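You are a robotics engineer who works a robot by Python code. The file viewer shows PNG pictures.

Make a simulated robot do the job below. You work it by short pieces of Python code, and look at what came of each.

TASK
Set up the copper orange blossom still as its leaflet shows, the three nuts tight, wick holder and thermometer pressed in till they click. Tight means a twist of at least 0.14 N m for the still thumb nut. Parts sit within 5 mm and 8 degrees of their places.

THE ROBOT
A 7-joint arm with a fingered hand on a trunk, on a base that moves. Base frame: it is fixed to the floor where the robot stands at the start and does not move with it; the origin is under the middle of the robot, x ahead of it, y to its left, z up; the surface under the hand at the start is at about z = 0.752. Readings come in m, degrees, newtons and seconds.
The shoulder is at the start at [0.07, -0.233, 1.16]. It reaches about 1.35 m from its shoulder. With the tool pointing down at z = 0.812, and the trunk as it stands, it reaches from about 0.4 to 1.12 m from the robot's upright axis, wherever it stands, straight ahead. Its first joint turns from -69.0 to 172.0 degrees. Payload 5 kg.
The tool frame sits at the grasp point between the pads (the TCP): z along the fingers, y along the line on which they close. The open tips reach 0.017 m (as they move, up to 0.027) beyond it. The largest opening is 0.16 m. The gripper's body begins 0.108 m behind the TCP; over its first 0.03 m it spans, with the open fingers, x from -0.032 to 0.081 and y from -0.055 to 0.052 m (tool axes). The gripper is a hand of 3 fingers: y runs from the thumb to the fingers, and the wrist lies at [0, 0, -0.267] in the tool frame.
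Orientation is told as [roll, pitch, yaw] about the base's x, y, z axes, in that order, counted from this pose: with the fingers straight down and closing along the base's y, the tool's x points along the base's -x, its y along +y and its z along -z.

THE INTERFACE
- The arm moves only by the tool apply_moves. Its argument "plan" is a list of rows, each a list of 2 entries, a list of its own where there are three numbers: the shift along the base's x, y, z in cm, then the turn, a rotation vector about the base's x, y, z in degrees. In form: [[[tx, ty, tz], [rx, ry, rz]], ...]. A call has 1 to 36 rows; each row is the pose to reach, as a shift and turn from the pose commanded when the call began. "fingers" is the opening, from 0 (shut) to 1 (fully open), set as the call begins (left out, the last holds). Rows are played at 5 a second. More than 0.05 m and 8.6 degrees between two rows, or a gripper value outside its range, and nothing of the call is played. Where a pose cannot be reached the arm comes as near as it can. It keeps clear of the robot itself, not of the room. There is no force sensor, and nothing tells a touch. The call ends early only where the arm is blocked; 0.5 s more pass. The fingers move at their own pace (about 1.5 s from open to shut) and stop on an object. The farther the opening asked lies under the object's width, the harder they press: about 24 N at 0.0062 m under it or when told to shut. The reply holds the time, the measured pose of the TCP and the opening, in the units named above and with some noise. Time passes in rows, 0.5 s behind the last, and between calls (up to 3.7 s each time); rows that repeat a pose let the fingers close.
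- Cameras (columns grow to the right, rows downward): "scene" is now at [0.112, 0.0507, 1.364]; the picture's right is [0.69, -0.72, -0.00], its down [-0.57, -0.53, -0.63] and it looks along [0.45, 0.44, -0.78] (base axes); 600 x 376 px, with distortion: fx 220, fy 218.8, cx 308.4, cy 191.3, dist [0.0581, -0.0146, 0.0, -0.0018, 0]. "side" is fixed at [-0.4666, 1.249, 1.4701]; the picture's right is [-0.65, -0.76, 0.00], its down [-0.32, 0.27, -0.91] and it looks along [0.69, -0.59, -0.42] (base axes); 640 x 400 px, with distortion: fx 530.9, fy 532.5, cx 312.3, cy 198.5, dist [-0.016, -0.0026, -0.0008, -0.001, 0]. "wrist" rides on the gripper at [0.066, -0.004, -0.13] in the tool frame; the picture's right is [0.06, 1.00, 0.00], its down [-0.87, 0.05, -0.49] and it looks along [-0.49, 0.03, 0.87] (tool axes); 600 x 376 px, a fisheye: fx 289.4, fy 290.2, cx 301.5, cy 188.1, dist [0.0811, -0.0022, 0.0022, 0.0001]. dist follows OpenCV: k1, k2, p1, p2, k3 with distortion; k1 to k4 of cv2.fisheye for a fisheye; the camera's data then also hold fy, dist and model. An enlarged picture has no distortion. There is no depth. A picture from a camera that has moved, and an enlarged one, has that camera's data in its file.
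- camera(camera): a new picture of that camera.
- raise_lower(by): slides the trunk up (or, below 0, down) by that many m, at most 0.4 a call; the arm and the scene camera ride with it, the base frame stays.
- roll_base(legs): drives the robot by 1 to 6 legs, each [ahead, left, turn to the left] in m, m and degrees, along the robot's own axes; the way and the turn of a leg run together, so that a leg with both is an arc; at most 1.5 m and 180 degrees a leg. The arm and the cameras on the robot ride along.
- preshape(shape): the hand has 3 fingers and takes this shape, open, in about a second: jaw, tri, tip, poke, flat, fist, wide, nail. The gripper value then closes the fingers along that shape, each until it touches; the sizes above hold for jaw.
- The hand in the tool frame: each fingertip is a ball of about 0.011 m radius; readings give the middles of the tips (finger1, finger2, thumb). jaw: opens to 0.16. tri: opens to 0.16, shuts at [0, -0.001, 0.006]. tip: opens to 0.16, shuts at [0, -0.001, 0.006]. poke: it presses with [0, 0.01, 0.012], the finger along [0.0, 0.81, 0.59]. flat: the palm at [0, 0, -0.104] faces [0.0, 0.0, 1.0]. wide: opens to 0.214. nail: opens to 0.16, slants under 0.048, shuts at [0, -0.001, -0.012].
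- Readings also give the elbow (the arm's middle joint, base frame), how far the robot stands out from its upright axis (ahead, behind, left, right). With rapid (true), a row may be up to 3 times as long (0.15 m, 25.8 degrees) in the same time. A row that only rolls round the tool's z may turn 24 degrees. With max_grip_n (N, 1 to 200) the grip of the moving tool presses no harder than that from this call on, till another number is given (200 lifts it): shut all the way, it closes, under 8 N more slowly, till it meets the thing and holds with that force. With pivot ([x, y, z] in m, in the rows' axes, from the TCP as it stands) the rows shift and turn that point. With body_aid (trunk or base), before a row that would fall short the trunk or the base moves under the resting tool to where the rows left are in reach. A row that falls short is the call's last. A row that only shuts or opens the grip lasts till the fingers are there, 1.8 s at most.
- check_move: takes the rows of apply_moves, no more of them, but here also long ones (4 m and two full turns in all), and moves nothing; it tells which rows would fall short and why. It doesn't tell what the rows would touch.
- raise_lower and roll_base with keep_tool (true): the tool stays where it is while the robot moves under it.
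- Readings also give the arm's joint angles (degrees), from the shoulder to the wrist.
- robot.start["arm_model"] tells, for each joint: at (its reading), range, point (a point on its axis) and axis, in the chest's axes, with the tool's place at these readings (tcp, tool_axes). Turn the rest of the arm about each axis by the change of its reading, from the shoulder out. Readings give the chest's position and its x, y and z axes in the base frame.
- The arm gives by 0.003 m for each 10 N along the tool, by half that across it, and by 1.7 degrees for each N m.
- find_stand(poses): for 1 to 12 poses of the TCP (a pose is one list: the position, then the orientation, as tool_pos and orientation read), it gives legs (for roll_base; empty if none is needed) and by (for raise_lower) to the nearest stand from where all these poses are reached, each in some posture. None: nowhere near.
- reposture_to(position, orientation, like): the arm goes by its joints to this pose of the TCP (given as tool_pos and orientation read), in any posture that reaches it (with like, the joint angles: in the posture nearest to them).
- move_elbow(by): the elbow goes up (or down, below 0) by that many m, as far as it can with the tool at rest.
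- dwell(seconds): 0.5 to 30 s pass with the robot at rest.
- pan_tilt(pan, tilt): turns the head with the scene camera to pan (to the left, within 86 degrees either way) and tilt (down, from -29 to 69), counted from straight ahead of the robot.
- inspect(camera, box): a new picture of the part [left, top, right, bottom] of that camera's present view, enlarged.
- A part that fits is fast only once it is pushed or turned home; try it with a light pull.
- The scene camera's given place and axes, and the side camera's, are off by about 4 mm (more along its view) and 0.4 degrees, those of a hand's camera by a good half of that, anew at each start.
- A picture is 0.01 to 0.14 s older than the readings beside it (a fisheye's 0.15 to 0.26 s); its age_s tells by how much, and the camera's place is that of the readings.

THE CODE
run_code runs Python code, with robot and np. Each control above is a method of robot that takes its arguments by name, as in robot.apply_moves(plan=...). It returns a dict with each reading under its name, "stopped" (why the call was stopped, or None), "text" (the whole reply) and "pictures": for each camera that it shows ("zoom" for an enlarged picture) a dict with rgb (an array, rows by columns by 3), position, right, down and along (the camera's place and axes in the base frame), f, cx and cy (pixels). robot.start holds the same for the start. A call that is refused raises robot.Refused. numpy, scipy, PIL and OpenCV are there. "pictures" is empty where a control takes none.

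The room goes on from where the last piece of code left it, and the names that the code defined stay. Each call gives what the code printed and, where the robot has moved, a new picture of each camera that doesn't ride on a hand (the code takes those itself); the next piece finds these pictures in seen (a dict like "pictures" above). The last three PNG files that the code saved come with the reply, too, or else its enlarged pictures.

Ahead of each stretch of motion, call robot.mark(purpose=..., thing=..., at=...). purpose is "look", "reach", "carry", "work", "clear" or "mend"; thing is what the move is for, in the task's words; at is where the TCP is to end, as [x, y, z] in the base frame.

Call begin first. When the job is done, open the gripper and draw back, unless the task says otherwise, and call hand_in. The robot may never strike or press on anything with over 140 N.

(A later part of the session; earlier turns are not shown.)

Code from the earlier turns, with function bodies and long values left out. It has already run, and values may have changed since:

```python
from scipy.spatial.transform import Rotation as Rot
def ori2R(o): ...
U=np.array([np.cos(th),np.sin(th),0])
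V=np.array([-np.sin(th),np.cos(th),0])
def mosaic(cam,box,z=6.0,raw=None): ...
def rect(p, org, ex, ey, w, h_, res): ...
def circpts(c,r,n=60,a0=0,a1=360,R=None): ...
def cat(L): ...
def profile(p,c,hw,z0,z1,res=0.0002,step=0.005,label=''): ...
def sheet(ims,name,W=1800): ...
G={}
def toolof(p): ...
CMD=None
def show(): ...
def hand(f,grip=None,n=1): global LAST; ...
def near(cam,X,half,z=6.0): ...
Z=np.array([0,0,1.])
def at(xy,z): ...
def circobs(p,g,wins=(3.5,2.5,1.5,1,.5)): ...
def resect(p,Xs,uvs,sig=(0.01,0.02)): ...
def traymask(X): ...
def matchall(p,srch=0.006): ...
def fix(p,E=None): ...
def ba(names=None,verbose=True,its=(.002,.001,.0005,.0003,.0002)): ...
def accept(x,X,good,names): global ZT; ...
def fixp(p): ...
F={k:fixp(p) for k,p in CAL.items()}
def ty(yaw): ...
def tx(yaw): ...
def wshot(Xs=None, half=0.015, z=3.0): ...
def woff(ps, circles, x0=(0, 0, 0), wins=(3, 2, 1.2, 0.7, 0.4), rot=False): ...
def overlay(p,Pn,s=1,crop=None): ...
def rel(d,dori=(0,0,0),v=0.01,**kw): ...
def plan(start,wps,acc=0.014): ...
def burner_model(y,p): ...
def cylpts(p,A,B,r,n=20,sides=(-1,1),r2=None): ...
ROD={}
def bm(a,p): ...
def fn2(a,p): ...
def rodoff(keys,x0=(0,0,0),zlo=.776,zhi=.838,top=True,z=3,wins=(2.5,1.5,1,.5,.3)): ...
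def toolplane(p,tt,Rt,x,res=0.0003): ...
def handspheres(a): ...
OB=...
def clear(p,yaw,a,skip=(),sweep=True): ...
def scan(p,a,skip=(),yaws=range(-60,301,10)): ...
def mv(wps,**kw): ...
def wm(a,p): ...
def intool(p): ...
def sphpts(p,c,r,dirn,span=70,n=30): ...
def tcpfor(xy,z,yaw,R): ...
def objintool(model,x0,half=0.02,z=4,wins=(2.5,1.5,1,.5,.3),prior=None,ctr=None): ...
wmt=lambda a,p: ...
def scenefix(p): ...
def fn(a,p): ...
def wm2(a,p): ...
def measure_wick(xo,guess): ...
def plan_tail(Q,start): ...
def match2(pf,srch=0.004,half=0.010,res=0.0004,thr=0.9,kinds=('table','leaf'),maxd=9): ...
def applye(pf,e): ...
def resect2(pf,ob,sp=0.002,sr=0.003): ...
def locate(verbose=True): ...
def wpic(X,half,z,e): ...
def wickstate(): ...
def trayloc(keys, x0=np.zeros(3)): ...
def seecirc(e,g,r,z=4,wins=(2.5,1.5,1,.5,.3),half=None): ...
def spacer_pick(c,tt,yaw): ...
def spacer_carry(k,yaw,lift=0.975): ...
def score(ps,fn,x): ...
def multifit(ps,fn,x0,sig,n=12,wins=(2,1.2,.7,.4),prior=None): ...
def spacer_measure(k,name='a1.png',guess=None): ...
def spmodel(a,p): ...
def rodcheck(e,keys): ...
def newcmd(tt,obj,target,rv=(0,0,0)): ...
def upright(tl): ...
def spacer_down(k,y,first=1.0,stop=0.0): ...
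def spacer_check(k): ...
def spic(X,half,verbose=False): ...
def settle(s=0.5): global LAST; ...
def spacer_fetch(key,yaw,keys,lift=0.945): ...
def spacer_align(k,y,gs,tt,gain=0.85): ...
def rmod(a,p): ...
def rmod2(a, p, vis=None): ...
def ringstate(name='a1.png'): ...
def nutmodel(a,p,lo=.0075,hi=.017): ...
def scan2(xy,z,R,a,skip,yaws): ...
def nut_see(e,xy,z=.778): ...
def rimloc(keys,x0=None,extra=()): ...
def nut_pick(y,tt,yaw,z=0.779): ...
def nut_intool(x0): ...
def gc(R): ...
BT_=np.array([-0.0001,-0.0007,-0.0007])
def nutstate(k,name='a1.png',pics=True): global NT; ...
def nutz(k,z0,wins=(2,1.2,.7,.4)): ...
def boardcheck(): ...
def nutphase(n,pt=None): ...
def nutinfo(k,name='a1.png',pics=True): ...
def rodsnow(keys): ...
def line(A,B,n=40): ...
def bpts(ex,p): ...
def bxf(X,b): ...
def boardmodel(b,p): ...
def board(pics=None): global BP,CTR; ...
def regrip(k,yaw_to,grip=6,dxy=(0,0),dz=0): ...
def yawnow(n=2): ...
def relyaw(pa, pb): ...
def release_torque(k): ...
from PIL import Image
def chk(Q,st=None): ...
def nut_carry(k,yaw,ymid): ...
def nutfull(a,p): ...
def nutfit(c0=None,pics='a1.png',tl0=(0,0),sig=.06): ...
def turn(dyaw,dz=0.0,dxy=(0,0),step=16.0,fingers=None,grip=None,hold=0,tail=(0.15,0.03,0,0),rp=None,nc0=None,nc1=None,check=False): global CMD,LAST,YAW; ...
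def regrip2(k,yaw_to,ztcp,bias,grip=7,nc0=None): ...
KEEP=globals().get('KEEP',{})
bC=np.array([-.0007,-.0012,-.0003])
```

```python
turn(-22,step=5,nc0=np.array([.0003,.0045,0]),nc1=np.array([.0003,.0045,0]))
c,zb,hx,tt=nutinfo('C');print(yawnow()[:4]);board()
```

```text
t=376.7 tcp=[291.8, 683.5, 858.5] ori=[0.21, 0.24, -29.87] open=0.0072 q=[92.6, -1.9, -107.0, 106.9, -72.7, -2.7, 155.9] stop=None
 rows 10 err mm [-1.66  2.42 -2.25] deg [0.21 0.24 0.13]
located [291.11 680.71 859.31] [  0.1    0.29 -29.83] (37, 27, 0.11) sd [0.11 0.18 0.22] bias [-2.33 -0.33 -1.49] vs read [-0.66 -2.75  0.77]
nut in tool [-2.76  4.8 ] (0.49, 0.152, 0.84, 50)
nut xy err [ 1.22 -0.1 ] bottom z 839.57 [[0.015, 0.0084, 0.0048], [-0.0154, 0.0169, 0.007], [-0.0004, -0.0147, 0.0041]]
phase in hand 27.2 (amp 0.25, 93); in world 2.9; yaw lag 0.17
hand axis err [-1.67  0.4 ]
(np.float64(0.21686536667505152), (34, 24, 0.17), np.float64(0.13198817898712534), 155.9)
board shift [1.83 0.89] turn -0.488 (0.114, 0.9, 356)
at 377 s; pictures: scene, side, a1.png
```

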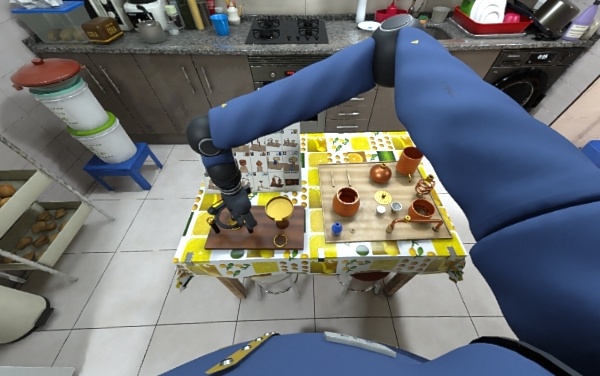

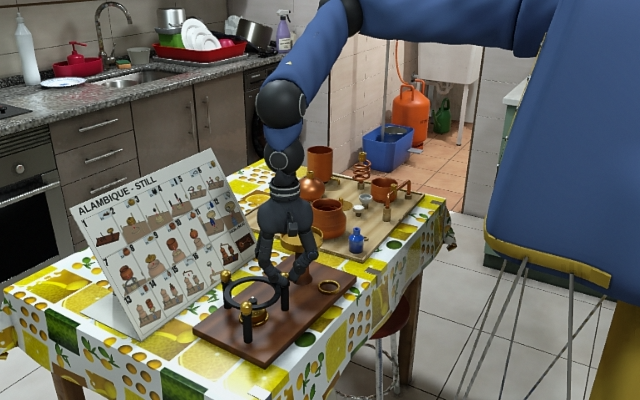

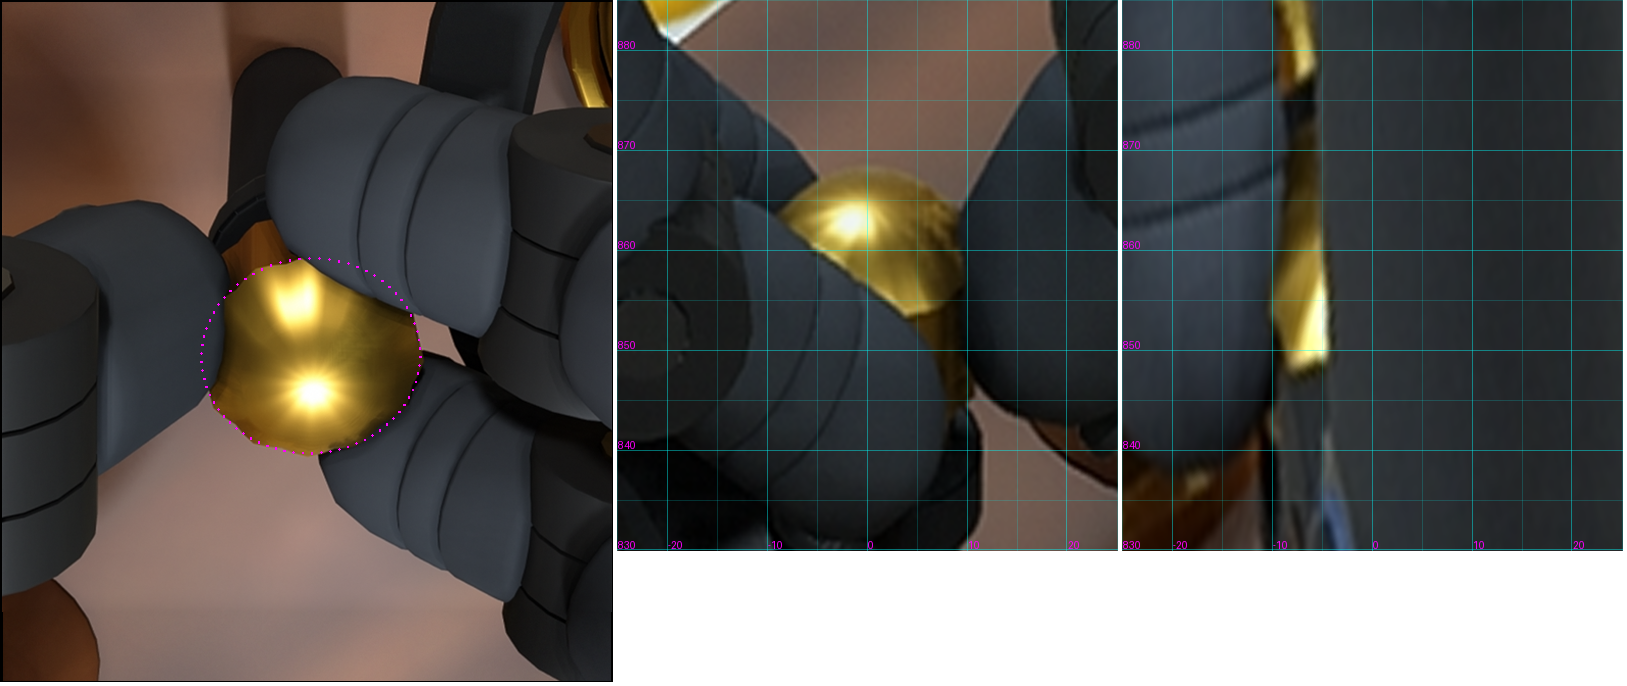

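```python
bC=np.array([-.0004,-.0014,-.0005])
nc_=np.array([.0003,.0045,0])
P=CMD[0]+ori2R(CMD[1])@nc_;T=at(ROD['C'],.8606)-bC;d=T-P;print((d*1000).round(2))
turn(12-CMD[1][2],dz=d[2],dxy=d[:2],step=14,fingers=0.19,hold=2,tail=(0.1,0),nc0=nc_,nc1=np.array([.0003,.004,0]))
hand(0,grip=200)
c,zb,hx,tt=nutinfo('C',pics=False)
turn(-18,step=5,hold=2,nc0=np.array([.0003,.004,0]),nc1=np.array([.0005,.0042,0]))
c,zb,hx,tt=nutinfo('C');board()
```

```text
[-0.35 -0.06  0.3 ]
t=379.4 tcp=[296.3, 682.4, 861.1] ori=[0.09, 0.46, 12.25] open=0.0313 q=[96.5, -2.7, -110.6, 107.3, -68.0, 0.2, 114.6] stop=None
 rows 8 err mm [ 0.14  1.2  -0.02] deg [0.09 0.46 0.25]
t=380.7 tcp=[294.9, 682.3, 859.5] ori=[0.19, 0.34, 12.04] open=0.012 q=[96.5, -2.7, -110.6, 107.3, -68.0, 0.2, 114.8] stop=None
 tips [[14.6, 14.0, 6.2], [-15.3, 15.8, 6.1], [0.0, -15.7, 4.6]]
located [295.41 680.25 861.29] [ 0.15  0.4  12.08] (37, 29, 0.08) sd [0.12 0.1  0.1 ] bias [-0.79 -0.93  0.19] vs read [ 0.47 -2.08  1.76]
nut in tool [-0.17  3.56] (0.53, 0.148, 0.71, 65)
nut xy err [0.15 0.14] bottom z 841.57 [[0.0146, 0.014, 0.0062], [-0.0153, 0.0158, 0.0061], [0.0, -0.0157, 0.0046]]
phase in hand 8.6 (amp 0.26, 108); in world 3.4; yaw lag 0.08
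hand axis err [-0.06  0.34]
t=383.1 tcp=[294.7, 682.0, 858.8] ori=[0.0, 0.41, -5.37] open=0.0107 q=[94.7, -2.2, -108.8, 107.0, -70.4, -0.8, 131.6] stop=None
 rows 11 err mm [-0.47  1.22 -2.26] deg [0.   0.41 0.63]
located [294.   679.77 859.86] [-0.06  0.46 -5.33] (37, 28, 0.08) sd [0.11 0.09 0.08] bias [-1.13 -1.03 -1.24] vs read [-0.66 -2.25  1.01]
nut in tool [-1.18  4.13] (0.41, 0.189, 0.8, 54)
nut xy err [0.87 0.14] bottom z 840.11 [[0.0146, 0.0126, 0.0048], [-0.0153, 0.0152, 0.0059], [0.0, -0.0157, 0.0046]]
phase in hand 22.2 (amp 0.28, 97); in world 2.5; yaw lag 0.67
hand axis err [-0.32 -0.08]
board shift [1.85 0.87] turn -0.493 (0.097, 0.91, 366)
at 383 s; pictures: scene, side, a1.png
```

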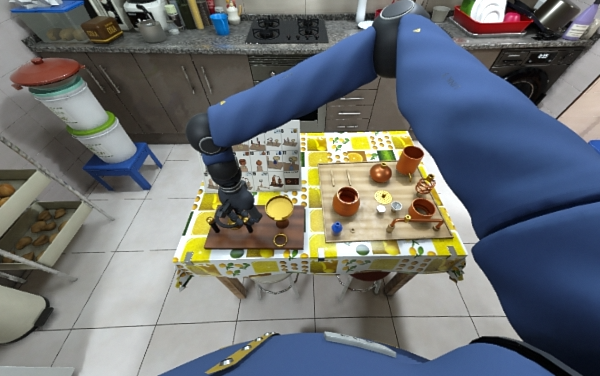

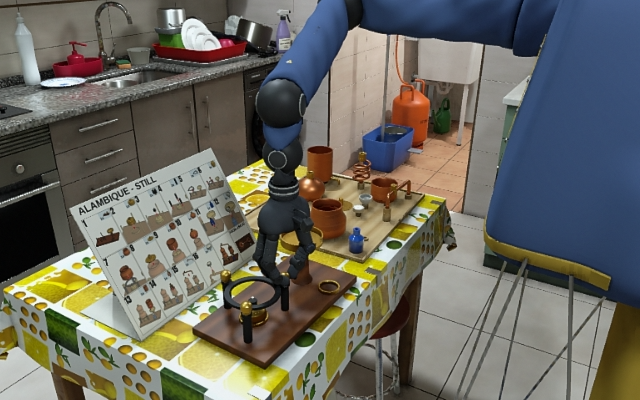

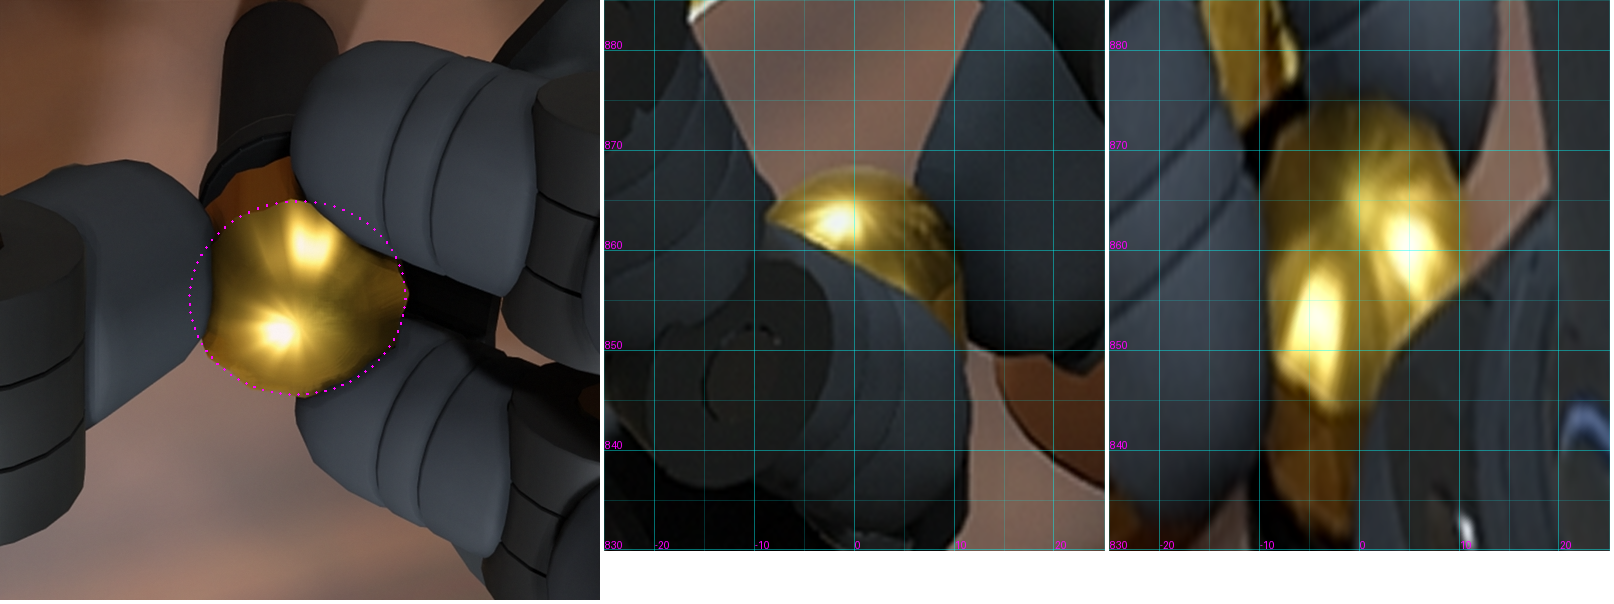

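```python
robot.mark(purpose='clear',thing='still thumb nut',at=[float(v) for v in CMD[0]])
release_torque('C')
e,tt,Rt=locate()
OB['nutC']=[(ROD['C'][0],ROD['C'][1],.0112,.866)]
print(F.keys(),{k:F[k]['rgb'].shape for k in F})
```

```text
t=384.5 tcp=[295.3, 681.8, 860.0] ori=[0.26, 0.03, -6.01] open=0.0303 q=[94.7, -2.2, -108.7, 107.3, -70.5, -1.3, 132.4] stop=None
 tips [[15.8, 25.7, 7.4], [-14.9, 26.4, 5.8], [0.5, -26.7, 4.8]]
lag 0.63 (34, 26, 0.09) -> 0.07 (37, 27, 0.12) spring 0.56 N m 0.33 j7 131.6 132.4
located [295.41 679.73 860.57] [ 0.24  0.1  -5.94] (39, 30, 0.09) sd [0.08 0.07 0.07] bias [ 0.27 -1.07 -0.53] vs read [ 0.15 -2.05  0.58]
dict_keys(['scene0', 'side0', 'wrist0', 'scene1', 'wrist1', 'wrist2', 'scene2']) {'scene0': (1370, 1920, 3), 'side0': (1597, 2785, 3), 'wrist0': (1960, 1804, 3), 'scene1': (928, 1748, 3), 'wrist1': (1988, 2612, 3), 'wrist2': (1531, 2025, 3), 'scene2': (928, 1748, 3)}
at 385 s; pictures: scene, side, 2980_zoom.png, 2981_zoom.png, 2982_zoom.png
```

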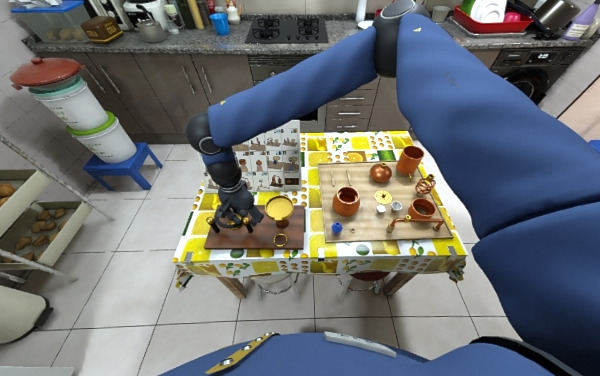

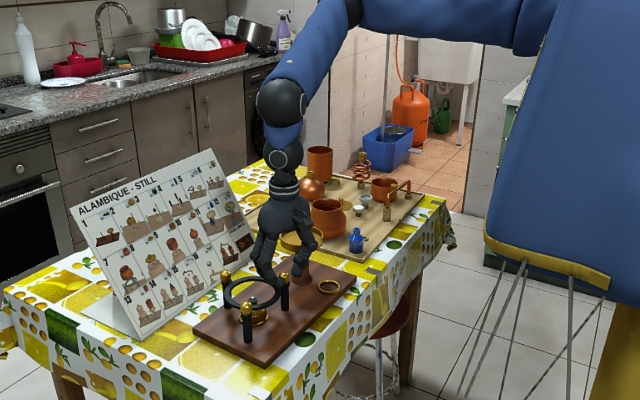

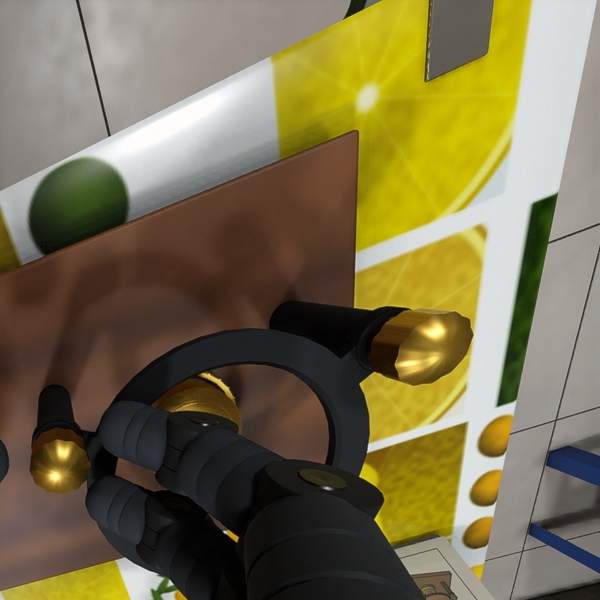

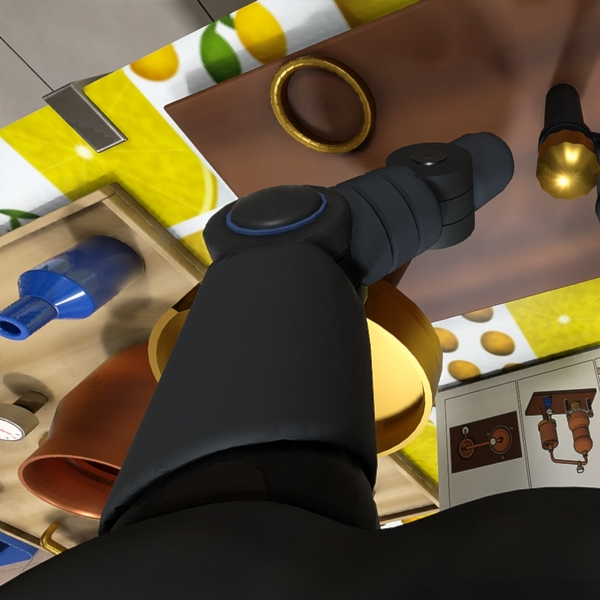

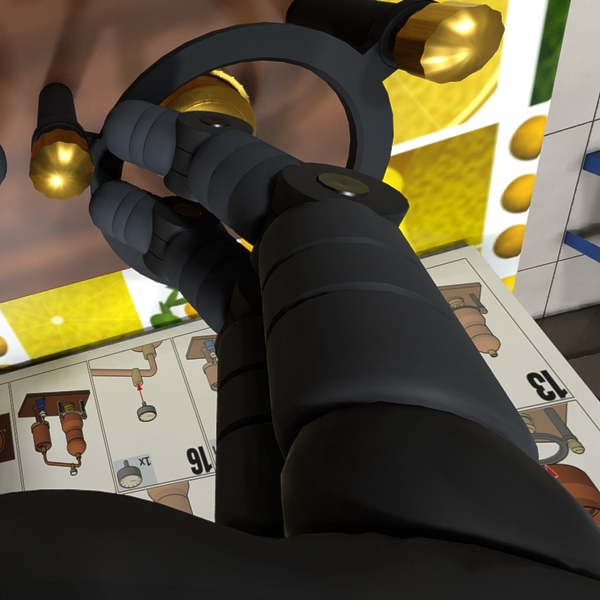

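```python
pl=fix(mosaic('side',[65,145,260,345],z=6))
org=0.69*U+0.797*V+0.7534*Z;top=0.84*U+0.797*V+1.018*Z;ey=(org-top);Lh=np.linalg.norm(ey);ey/=Lh
im=rect(pl,top+0.005*V-0.005*ey,-V,ey,int(0.44/0.00022),int((Lh+.012)/0.00022),0.00022)
Image.fromarray(im).save('a1.png')
c=at(G['pot'],.80)
psd=fix(near('side',c,0.065));pc=spic(c,0.065)
sheet([profile(psd,c,0.065,0.735,0.875,res=0.00016),profile(pc,c,0.065,0.71,0.89,res=0.0002),profile(F['wrist1'],c,0.065,0.71,0.89,res=0.0002)],'a2.png',W=2200)
```

```text
at 385 s; pictures: a1.png
```

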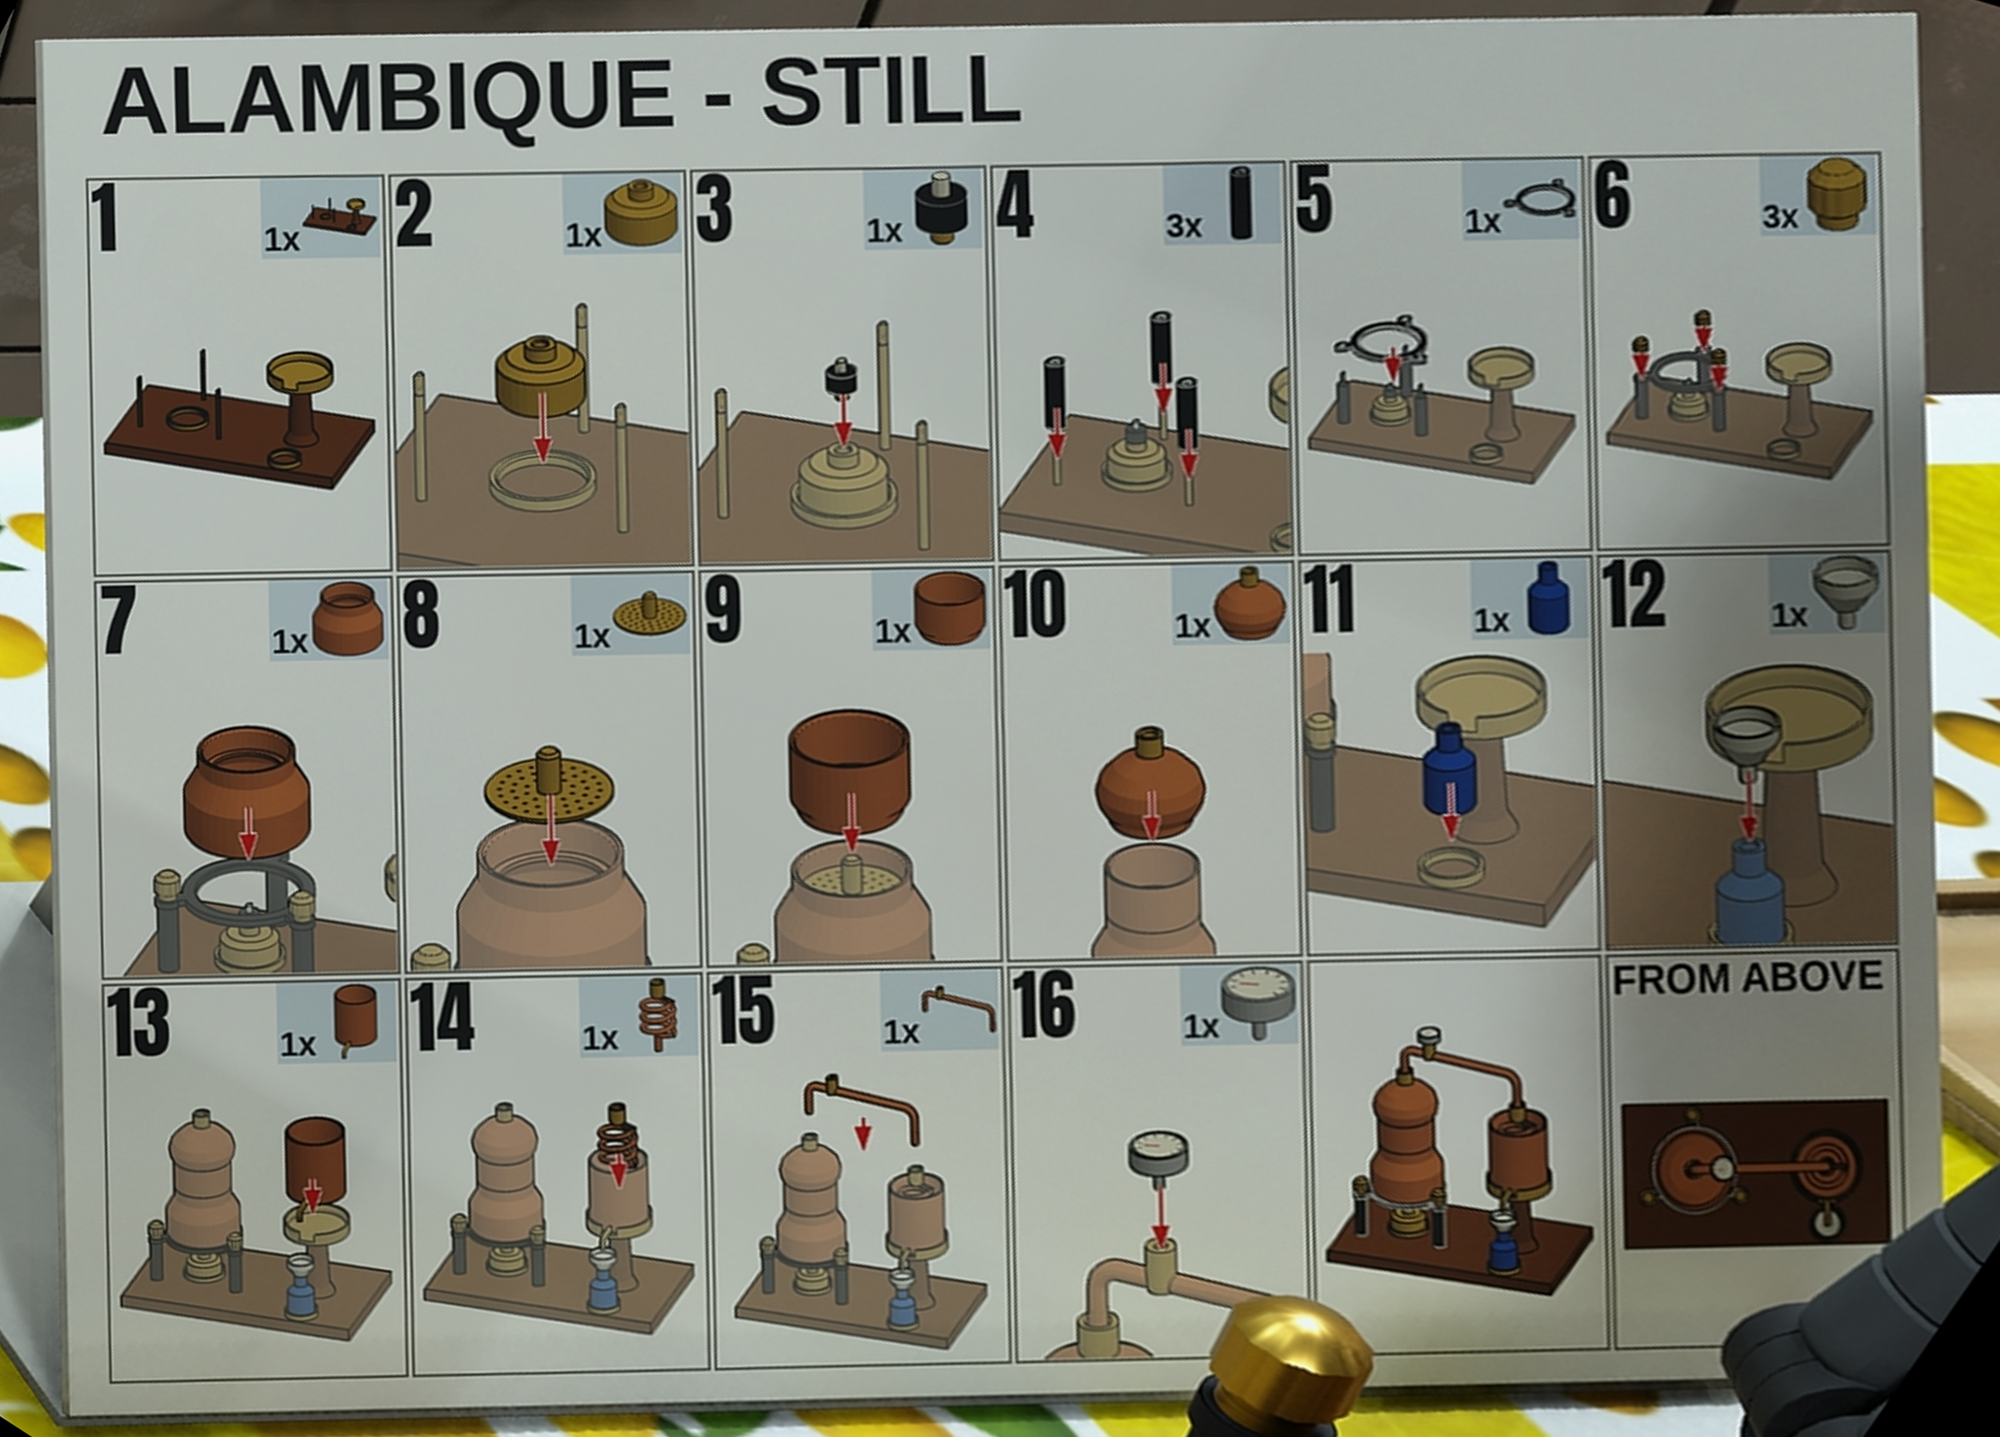

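View /workdir/runs/start0/a2.png

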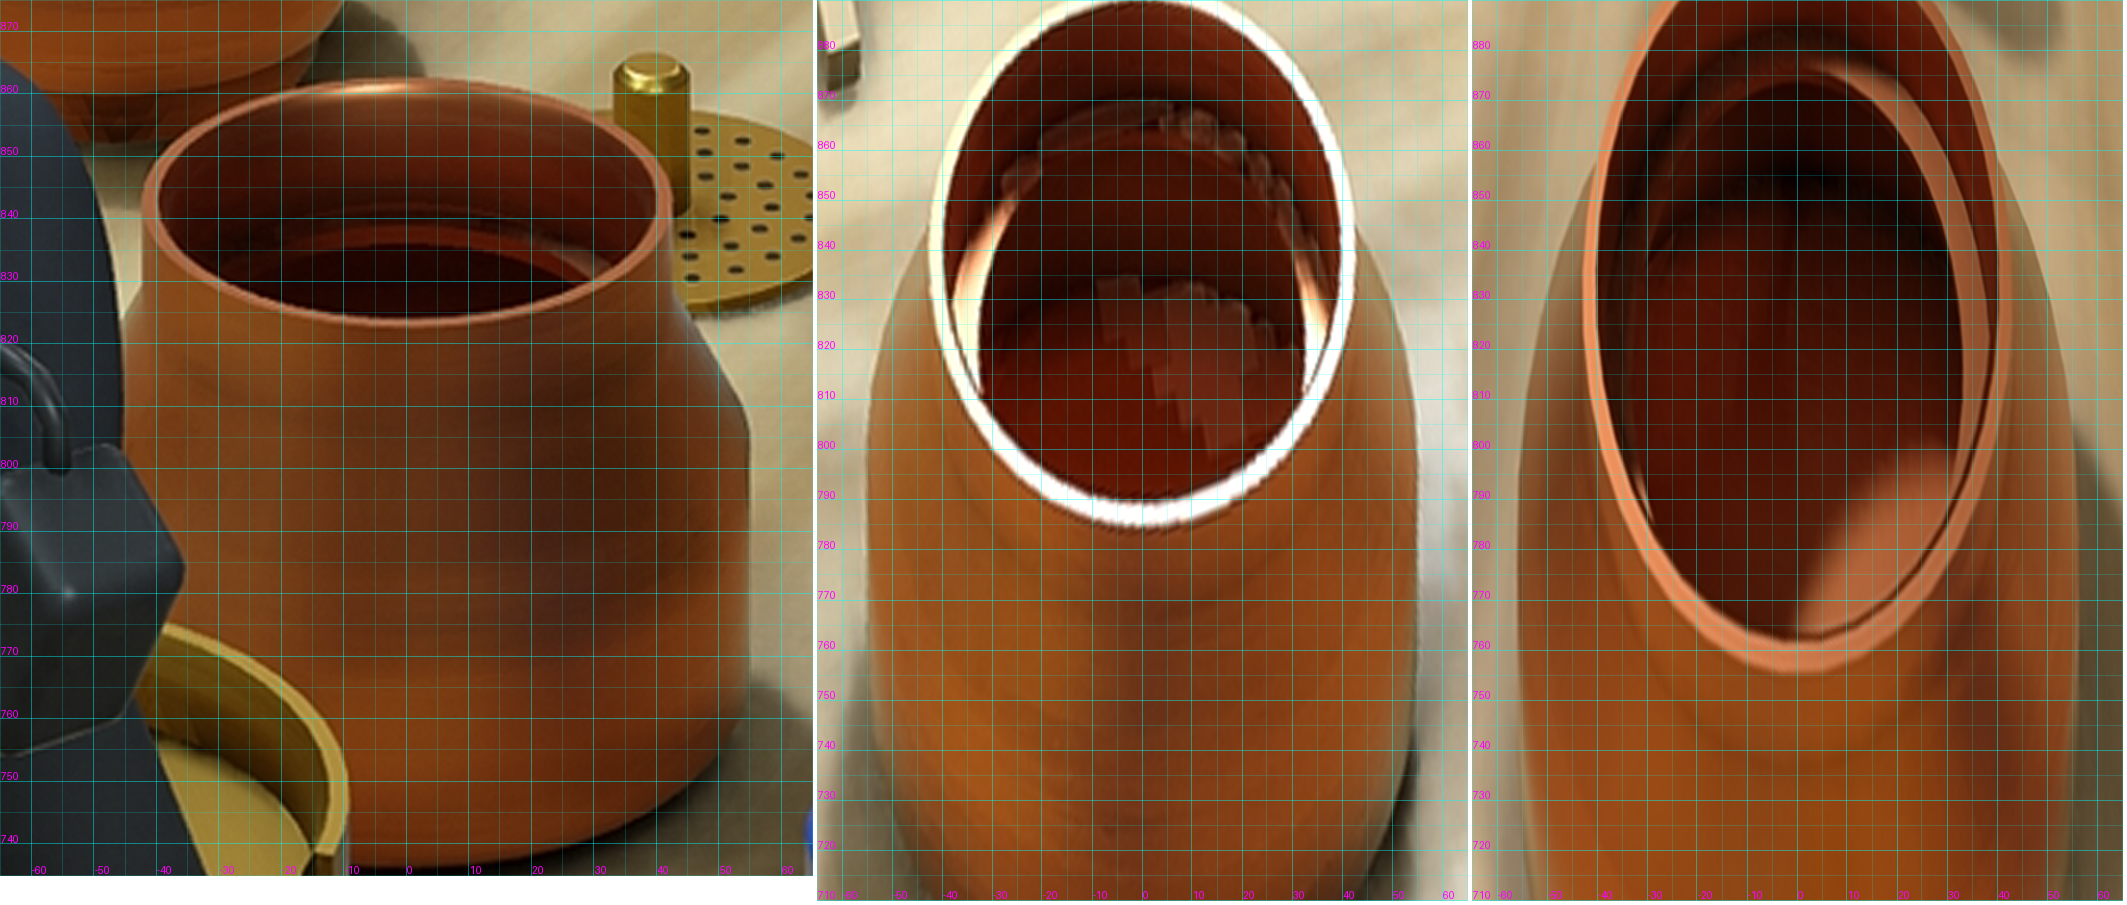

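```python
print({k:np.round(v,4).tolist() for k,v in OB.items() if len(v)<6})
print('pot');scan2(G['pot'][:2],.840,.0425,.066,('pot',),range(-40,200,20))
print('sieve');scan2(G['sieve'][:2],.783,.0063,.025,('sieve','pot'),range(-60,240,15))
print('column');scan2(G['column'][:2],.805,.0424,.062,('column','pot','sieve'),range(-60,240,15))
print('onion');scan2(G['onion'][:2],.840,.0117,.03,('onion','column','pot','sieve'),range(-60,240,15))
print('bottle');scan2(G['bottle'][:2],.820,.0093,.028,('bottle','onion','column','pot','sieve'),range(-60,240,15))
print('funnel');scan2(G['funnel'][:2],.798,.02,.037,('funnel','bottle','onion','column','pot','sieve'),range(-60,240,15))
```

```text
{'bottle': [[0.394, 0.3721, 0.02, 0.8], [0.394, 0.3721, 0.0095, 0.8235]], 'pot': [[0.5223, 0.3628, 0.055, 0.812], [0.5223, 0.3628, 0.049, 0.822], [0.5223, 0.3628, 0.043, 0.8435]], 'thermo': [[0.5374, 0.2223, 0.0175, 0.787]], 'funnel': [[0.5626, 0.1677, 0.02, 0.7975]], 'column': [[0.5733, 0.0732, 0.0425, 0.8155]], 'onion': [[0.7341, 0.2462, 0.049, 0.805], [0.7341, 0.2462, 0.035, 0.82], [0.7341, 0.2462, 0.012, 0.845]], 'cond': [[0.8131, 0.1372, 0.044, 0.8735]], 'coil': [[0.6777, 0.0715, 0.031, 0.862], [0.6777, 0.0715, 0.012, 0.8845]], 'sieve': [[0.6196, 0.2164, 0.0373, 0.762], [0.6196, 0.2164, 0.007, 0.7865]], 'rests': [[0.4626, 0.1804, 0.0115, 0.8], [0.5235, 0.0103, 0.0115, 0.773]], 'rods': [[0.2567, 0.8016, 0.003, 0.8543], [0.3781, 0.774, 0.003, 0.8543], [0.2934, 0.6826, 0.003, 0.8543]], 'dish': [[0.3629, 0.5813, 0.049, 0.8912]], 'burner': [[0.3094, 0.7527, 0.026, 0.795], [0.3094, 0.7527, 0.02, 0.8005], [0.3094, 0.7527, 0.009, 0.827]], 'spA': [[0.2567, 0.8016, 0.009, 0.835]], 'spB': [[0.3781, 0.774, 0.009, 0.835]], 'spC': [[0.2934, 0.6826, 0.009, 0.835]], 'nutA': [[0.2587, 0.8029, 0.0112, 0.866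]], 'nutB': [[0.3801, 0.7742, 0.0112, 0.866]], 'nutC': [[0.2947, 0.6836, 0.0112, 0.866]]}
pot
-40:79bot -20:71the 0:62the 20:64the 40:58bot 60:45bot 80:43bot 100:42bot 120:49bot 140:66bot 160:65the 180:63the
sieve
-60:4fun -45:3fun -30:6fun -15:14fun 0:24fun 15:33the 30:26the 45:19the 60:15the 75:14fun 90:6fun 105:2fun 120:3fun 135:5fun 150:2fun 165:4fun 180:10fun 195:20fun 210:27fun 225:27oni
column
-60:-13pip -45:-9pip -30:-0pip -15:2fun 0:2fun 15:1fun 30:3fun 45:5pip 60:-8pip 75:-14pip 90:-14pip 105:-14pip 120:-14pip 135:-14pip 150:-13pip 165:-2pip 180:-0fun 195:1fun 210:12fun 225:13coi
onion
-60:64con -45:71con -30:64con -15:50con 0:35con 15:24con 30:19con 45:19con 60:26con 75:38con 90:53con 105:67con 120:70con 135:62con 150:50con 165:38con 180:29con 195:24con 210:25con 225:24con
bottle
-60:103dis -45:107dis -30:97dis -15:92dis 0:91dis 15:92dis 30:91dis 45:96dis 60:106dis 75:118dis 90:132dis 105:140dis 120:131dis 135:115dis 150:101dis 165:90dis 180:83dis 195:83dis 210:88dis 225:99dis
funnel
-60:4pip -45:14pip -30:5the -15:-2the 0:-5the 15:-3the 30:-1the 45:-5the 60:-4the 75:3the 90:4pip 105:8pip 120:3pip 135:10pip 150:16pip 165:10the 180:1the 195:-5the 210:-6the 225:-2the
at 385 s; pictures: none, as the robot has not moved
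```

```python
def runpath(wps,a,skip,fingers=None,grip=None,do=True,minclear=2):
    Q=plan(CMD,wps);cl=sorted((float(c[0]),c[1],i) for i,q in enumerate(Q) for c in [clear(q[:3],q[3:],a,skip)]);print('rows',len(Q),'clear',cl[:3])
    if do and cl[0][0]>=minclear: return mv(wps,fingers=fingers,grip=grip)
    chk(Q);return Q
p0=CMD[0].copy();yw=12
gp=tcpfor(G['pot'][:2],0.8402,yw,.0425)-BT_
robot.mark(purpose='reach',thing='pot',at=[float(v) for v in gp])
wps=[(at(p0,0.915),CMD[1][2],0.018,0.012),(at(p0+np.array([0.01,-0.015,0]),0.945),CMD[1][2]+1,0.03,0.02),(at(gp+np.array([-0.01,0.015,0]),0.93),yw,0.045,0.03),(at(gp,0.875),yw,0.025,0.008),(gp,yw,0.014)]
runpath(wps,.064,('ringB','rods','nutC','spC'),fingers=0.66)
settle(0.5)
e,tt,Rt=trayloc(['pot']);print((gp+BT_-tt)*1000)
```

```text
rows 21 clear [(8.6, 'pot', 18), (8.6, 'pot', 19), (8.6, 'pot', 20)]
t=388.8 tcp=[521.7, 362.7, 839.3] ori=[0.38, 0.39, 11.96] open=0.1039 q=[99.7, 34.1, -121.5, 114.6, -62.8, -3.0, 83.4] stop=None
 rows 21 err mm [-0.95  0.46 -1.6 ] deg [ 0.38  0.39 -0.04]
located [521.28 361.62 839.63] [ 0.39  0.31 12.05] (50, 40, 0.15) sd [0.09 0.1  0.12] bias [-1.35 -0.65 -1.27] vs read [-0.31 -1.12  0.33]
[ 1.249  -0.0537  0.5667]
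at 389 s; pictures: scene, side, 3003_zoom.png, 3004_zoom.png, 3005_zoom.png
```

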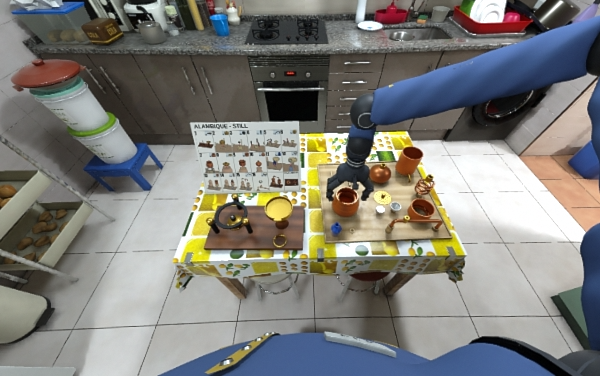

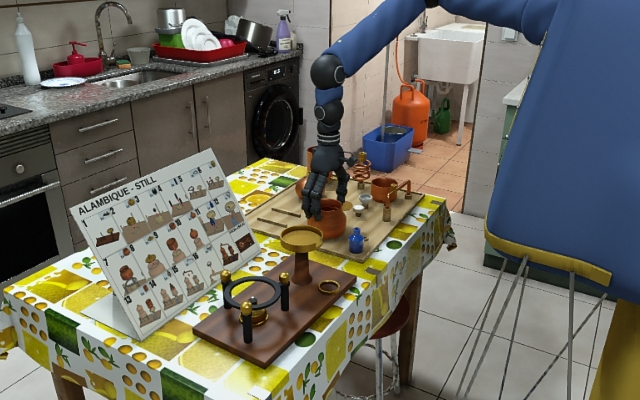

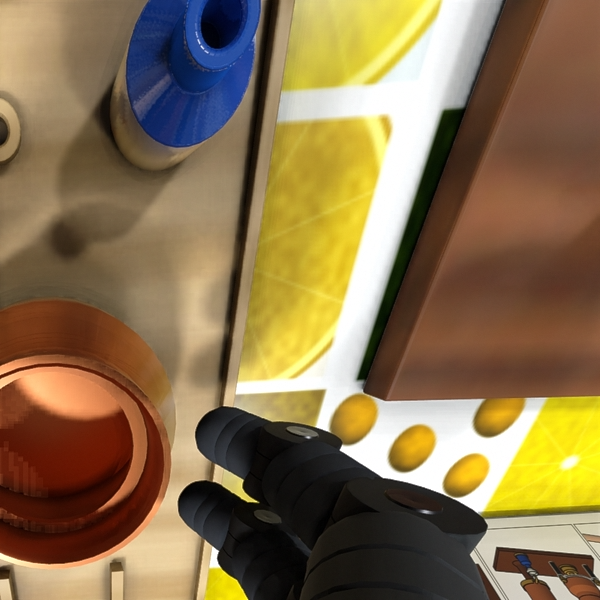

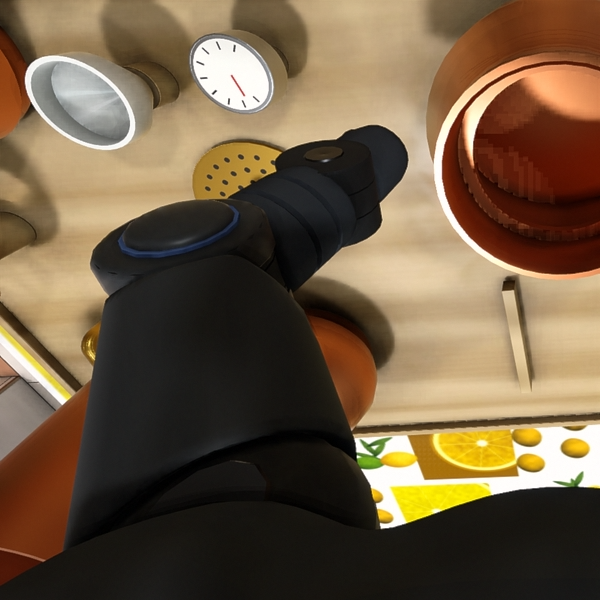

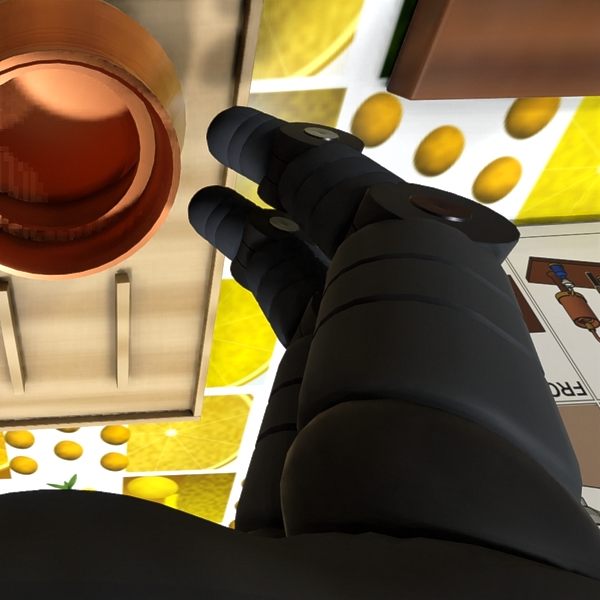

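```python
KEEP['pot']={'pot':wpic(at(G['pot'],.835),0.05,3,e),'bottle':wpic(at(G['bottle'],.80),0.035,3,e),'funnel':wpic(at(G['funnel'],.78),0.03,4,e),'thermo':wpic(at(G['thermo'],.775),0.025,4,e)}
pw=KEEP['pot']['pot']
x,q=multifit([pw],lambda x,p:circpts(at(G['pot'],x[0]),x[1],90),[.824,.033],[.002,.001],n=20,wins=(2,1.2,.7,.4));print('ledge',x,q)
im0=overlay(pw,circpts(at(G['pot'],x[0]),x[1],90)[0])
hand(0,grip=200,n=2)
def axR(t):
    ax=np.array([t[0],t[1],1.]);ax/=np.linalg.norm(ax);return ax,Rot.from_rotvec(np.cross(Z,ax)).as_matrix()
def rimfit(ps,c0,radii,tl0=(0,0),extra=None,sig=(.001,.001,.001,.01,.01),n=10,wins=(2,1.2,.7,.4)):
    def fn(a,p):
        ax,R=axR(a[3:5]);L=[circpts(a[:3],r,90,R=R) for r in radii]
        if extra: L+=extra(a[:3],ax,R,p)
        return cat(L)
    a,q=multifit(ps,fn,np.r_[c0,tl0],sig,n=n,wins=wins);print('rim',(a[:3]*1000).round(2),'tilt',np.degrees(a[3:]).round(2),q)
    return a,[overlay(p,fn(a,p)[0],max(1,600/p['rgb'].shape[1]),crop=40) for p in ps]
e,tt,Rt=trayloc([])
c=G['pot'][:3];ps=[wpic(c,(0.05,0.05,.01),3,e),fix(near('side',c,0.06)),spic(c,0.06)]
a,ims=rimfit(ps,c,[.0425,.0398]);PT=Rt.T@(a[:3]-tt);print('in tool',PT*1000)
sheet([im0]+ims,'a1.png',W=2200)
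```

```text
ledge [0.8234 0.0329] (0.65, 0.131, 0.91, 88)
t=392.1 tcp=[523.1, 362.2, 838.9] ori=[0.36, 0.33, 11.95] open=0.075 q=[99.7, 34.1, -121.4, 114.5, -62.9, -2.9, 83.3] stop=None
 tips [[15.0, 46.5, 6.1], [-15.1, 48.6, 6.0], [-0.4, -51.0, 4.8]]
located [521.18 361.58 839.15] [ 0.39  0.32 11.99] (48, 40, 0.16) sd [0.08 0.09 0.12] bias [-1.45 -0.68 -1.75] vs read [-1.93 -0.63  0.29]
rim [522.71 362.3  843.38] tilt [0.94 0.19] (0.48, 0.13, 0.69, 412)
in tool [-1.6144  0.4134 -4.2345]
at 392 s; pictures: scene, side, a1.png
```

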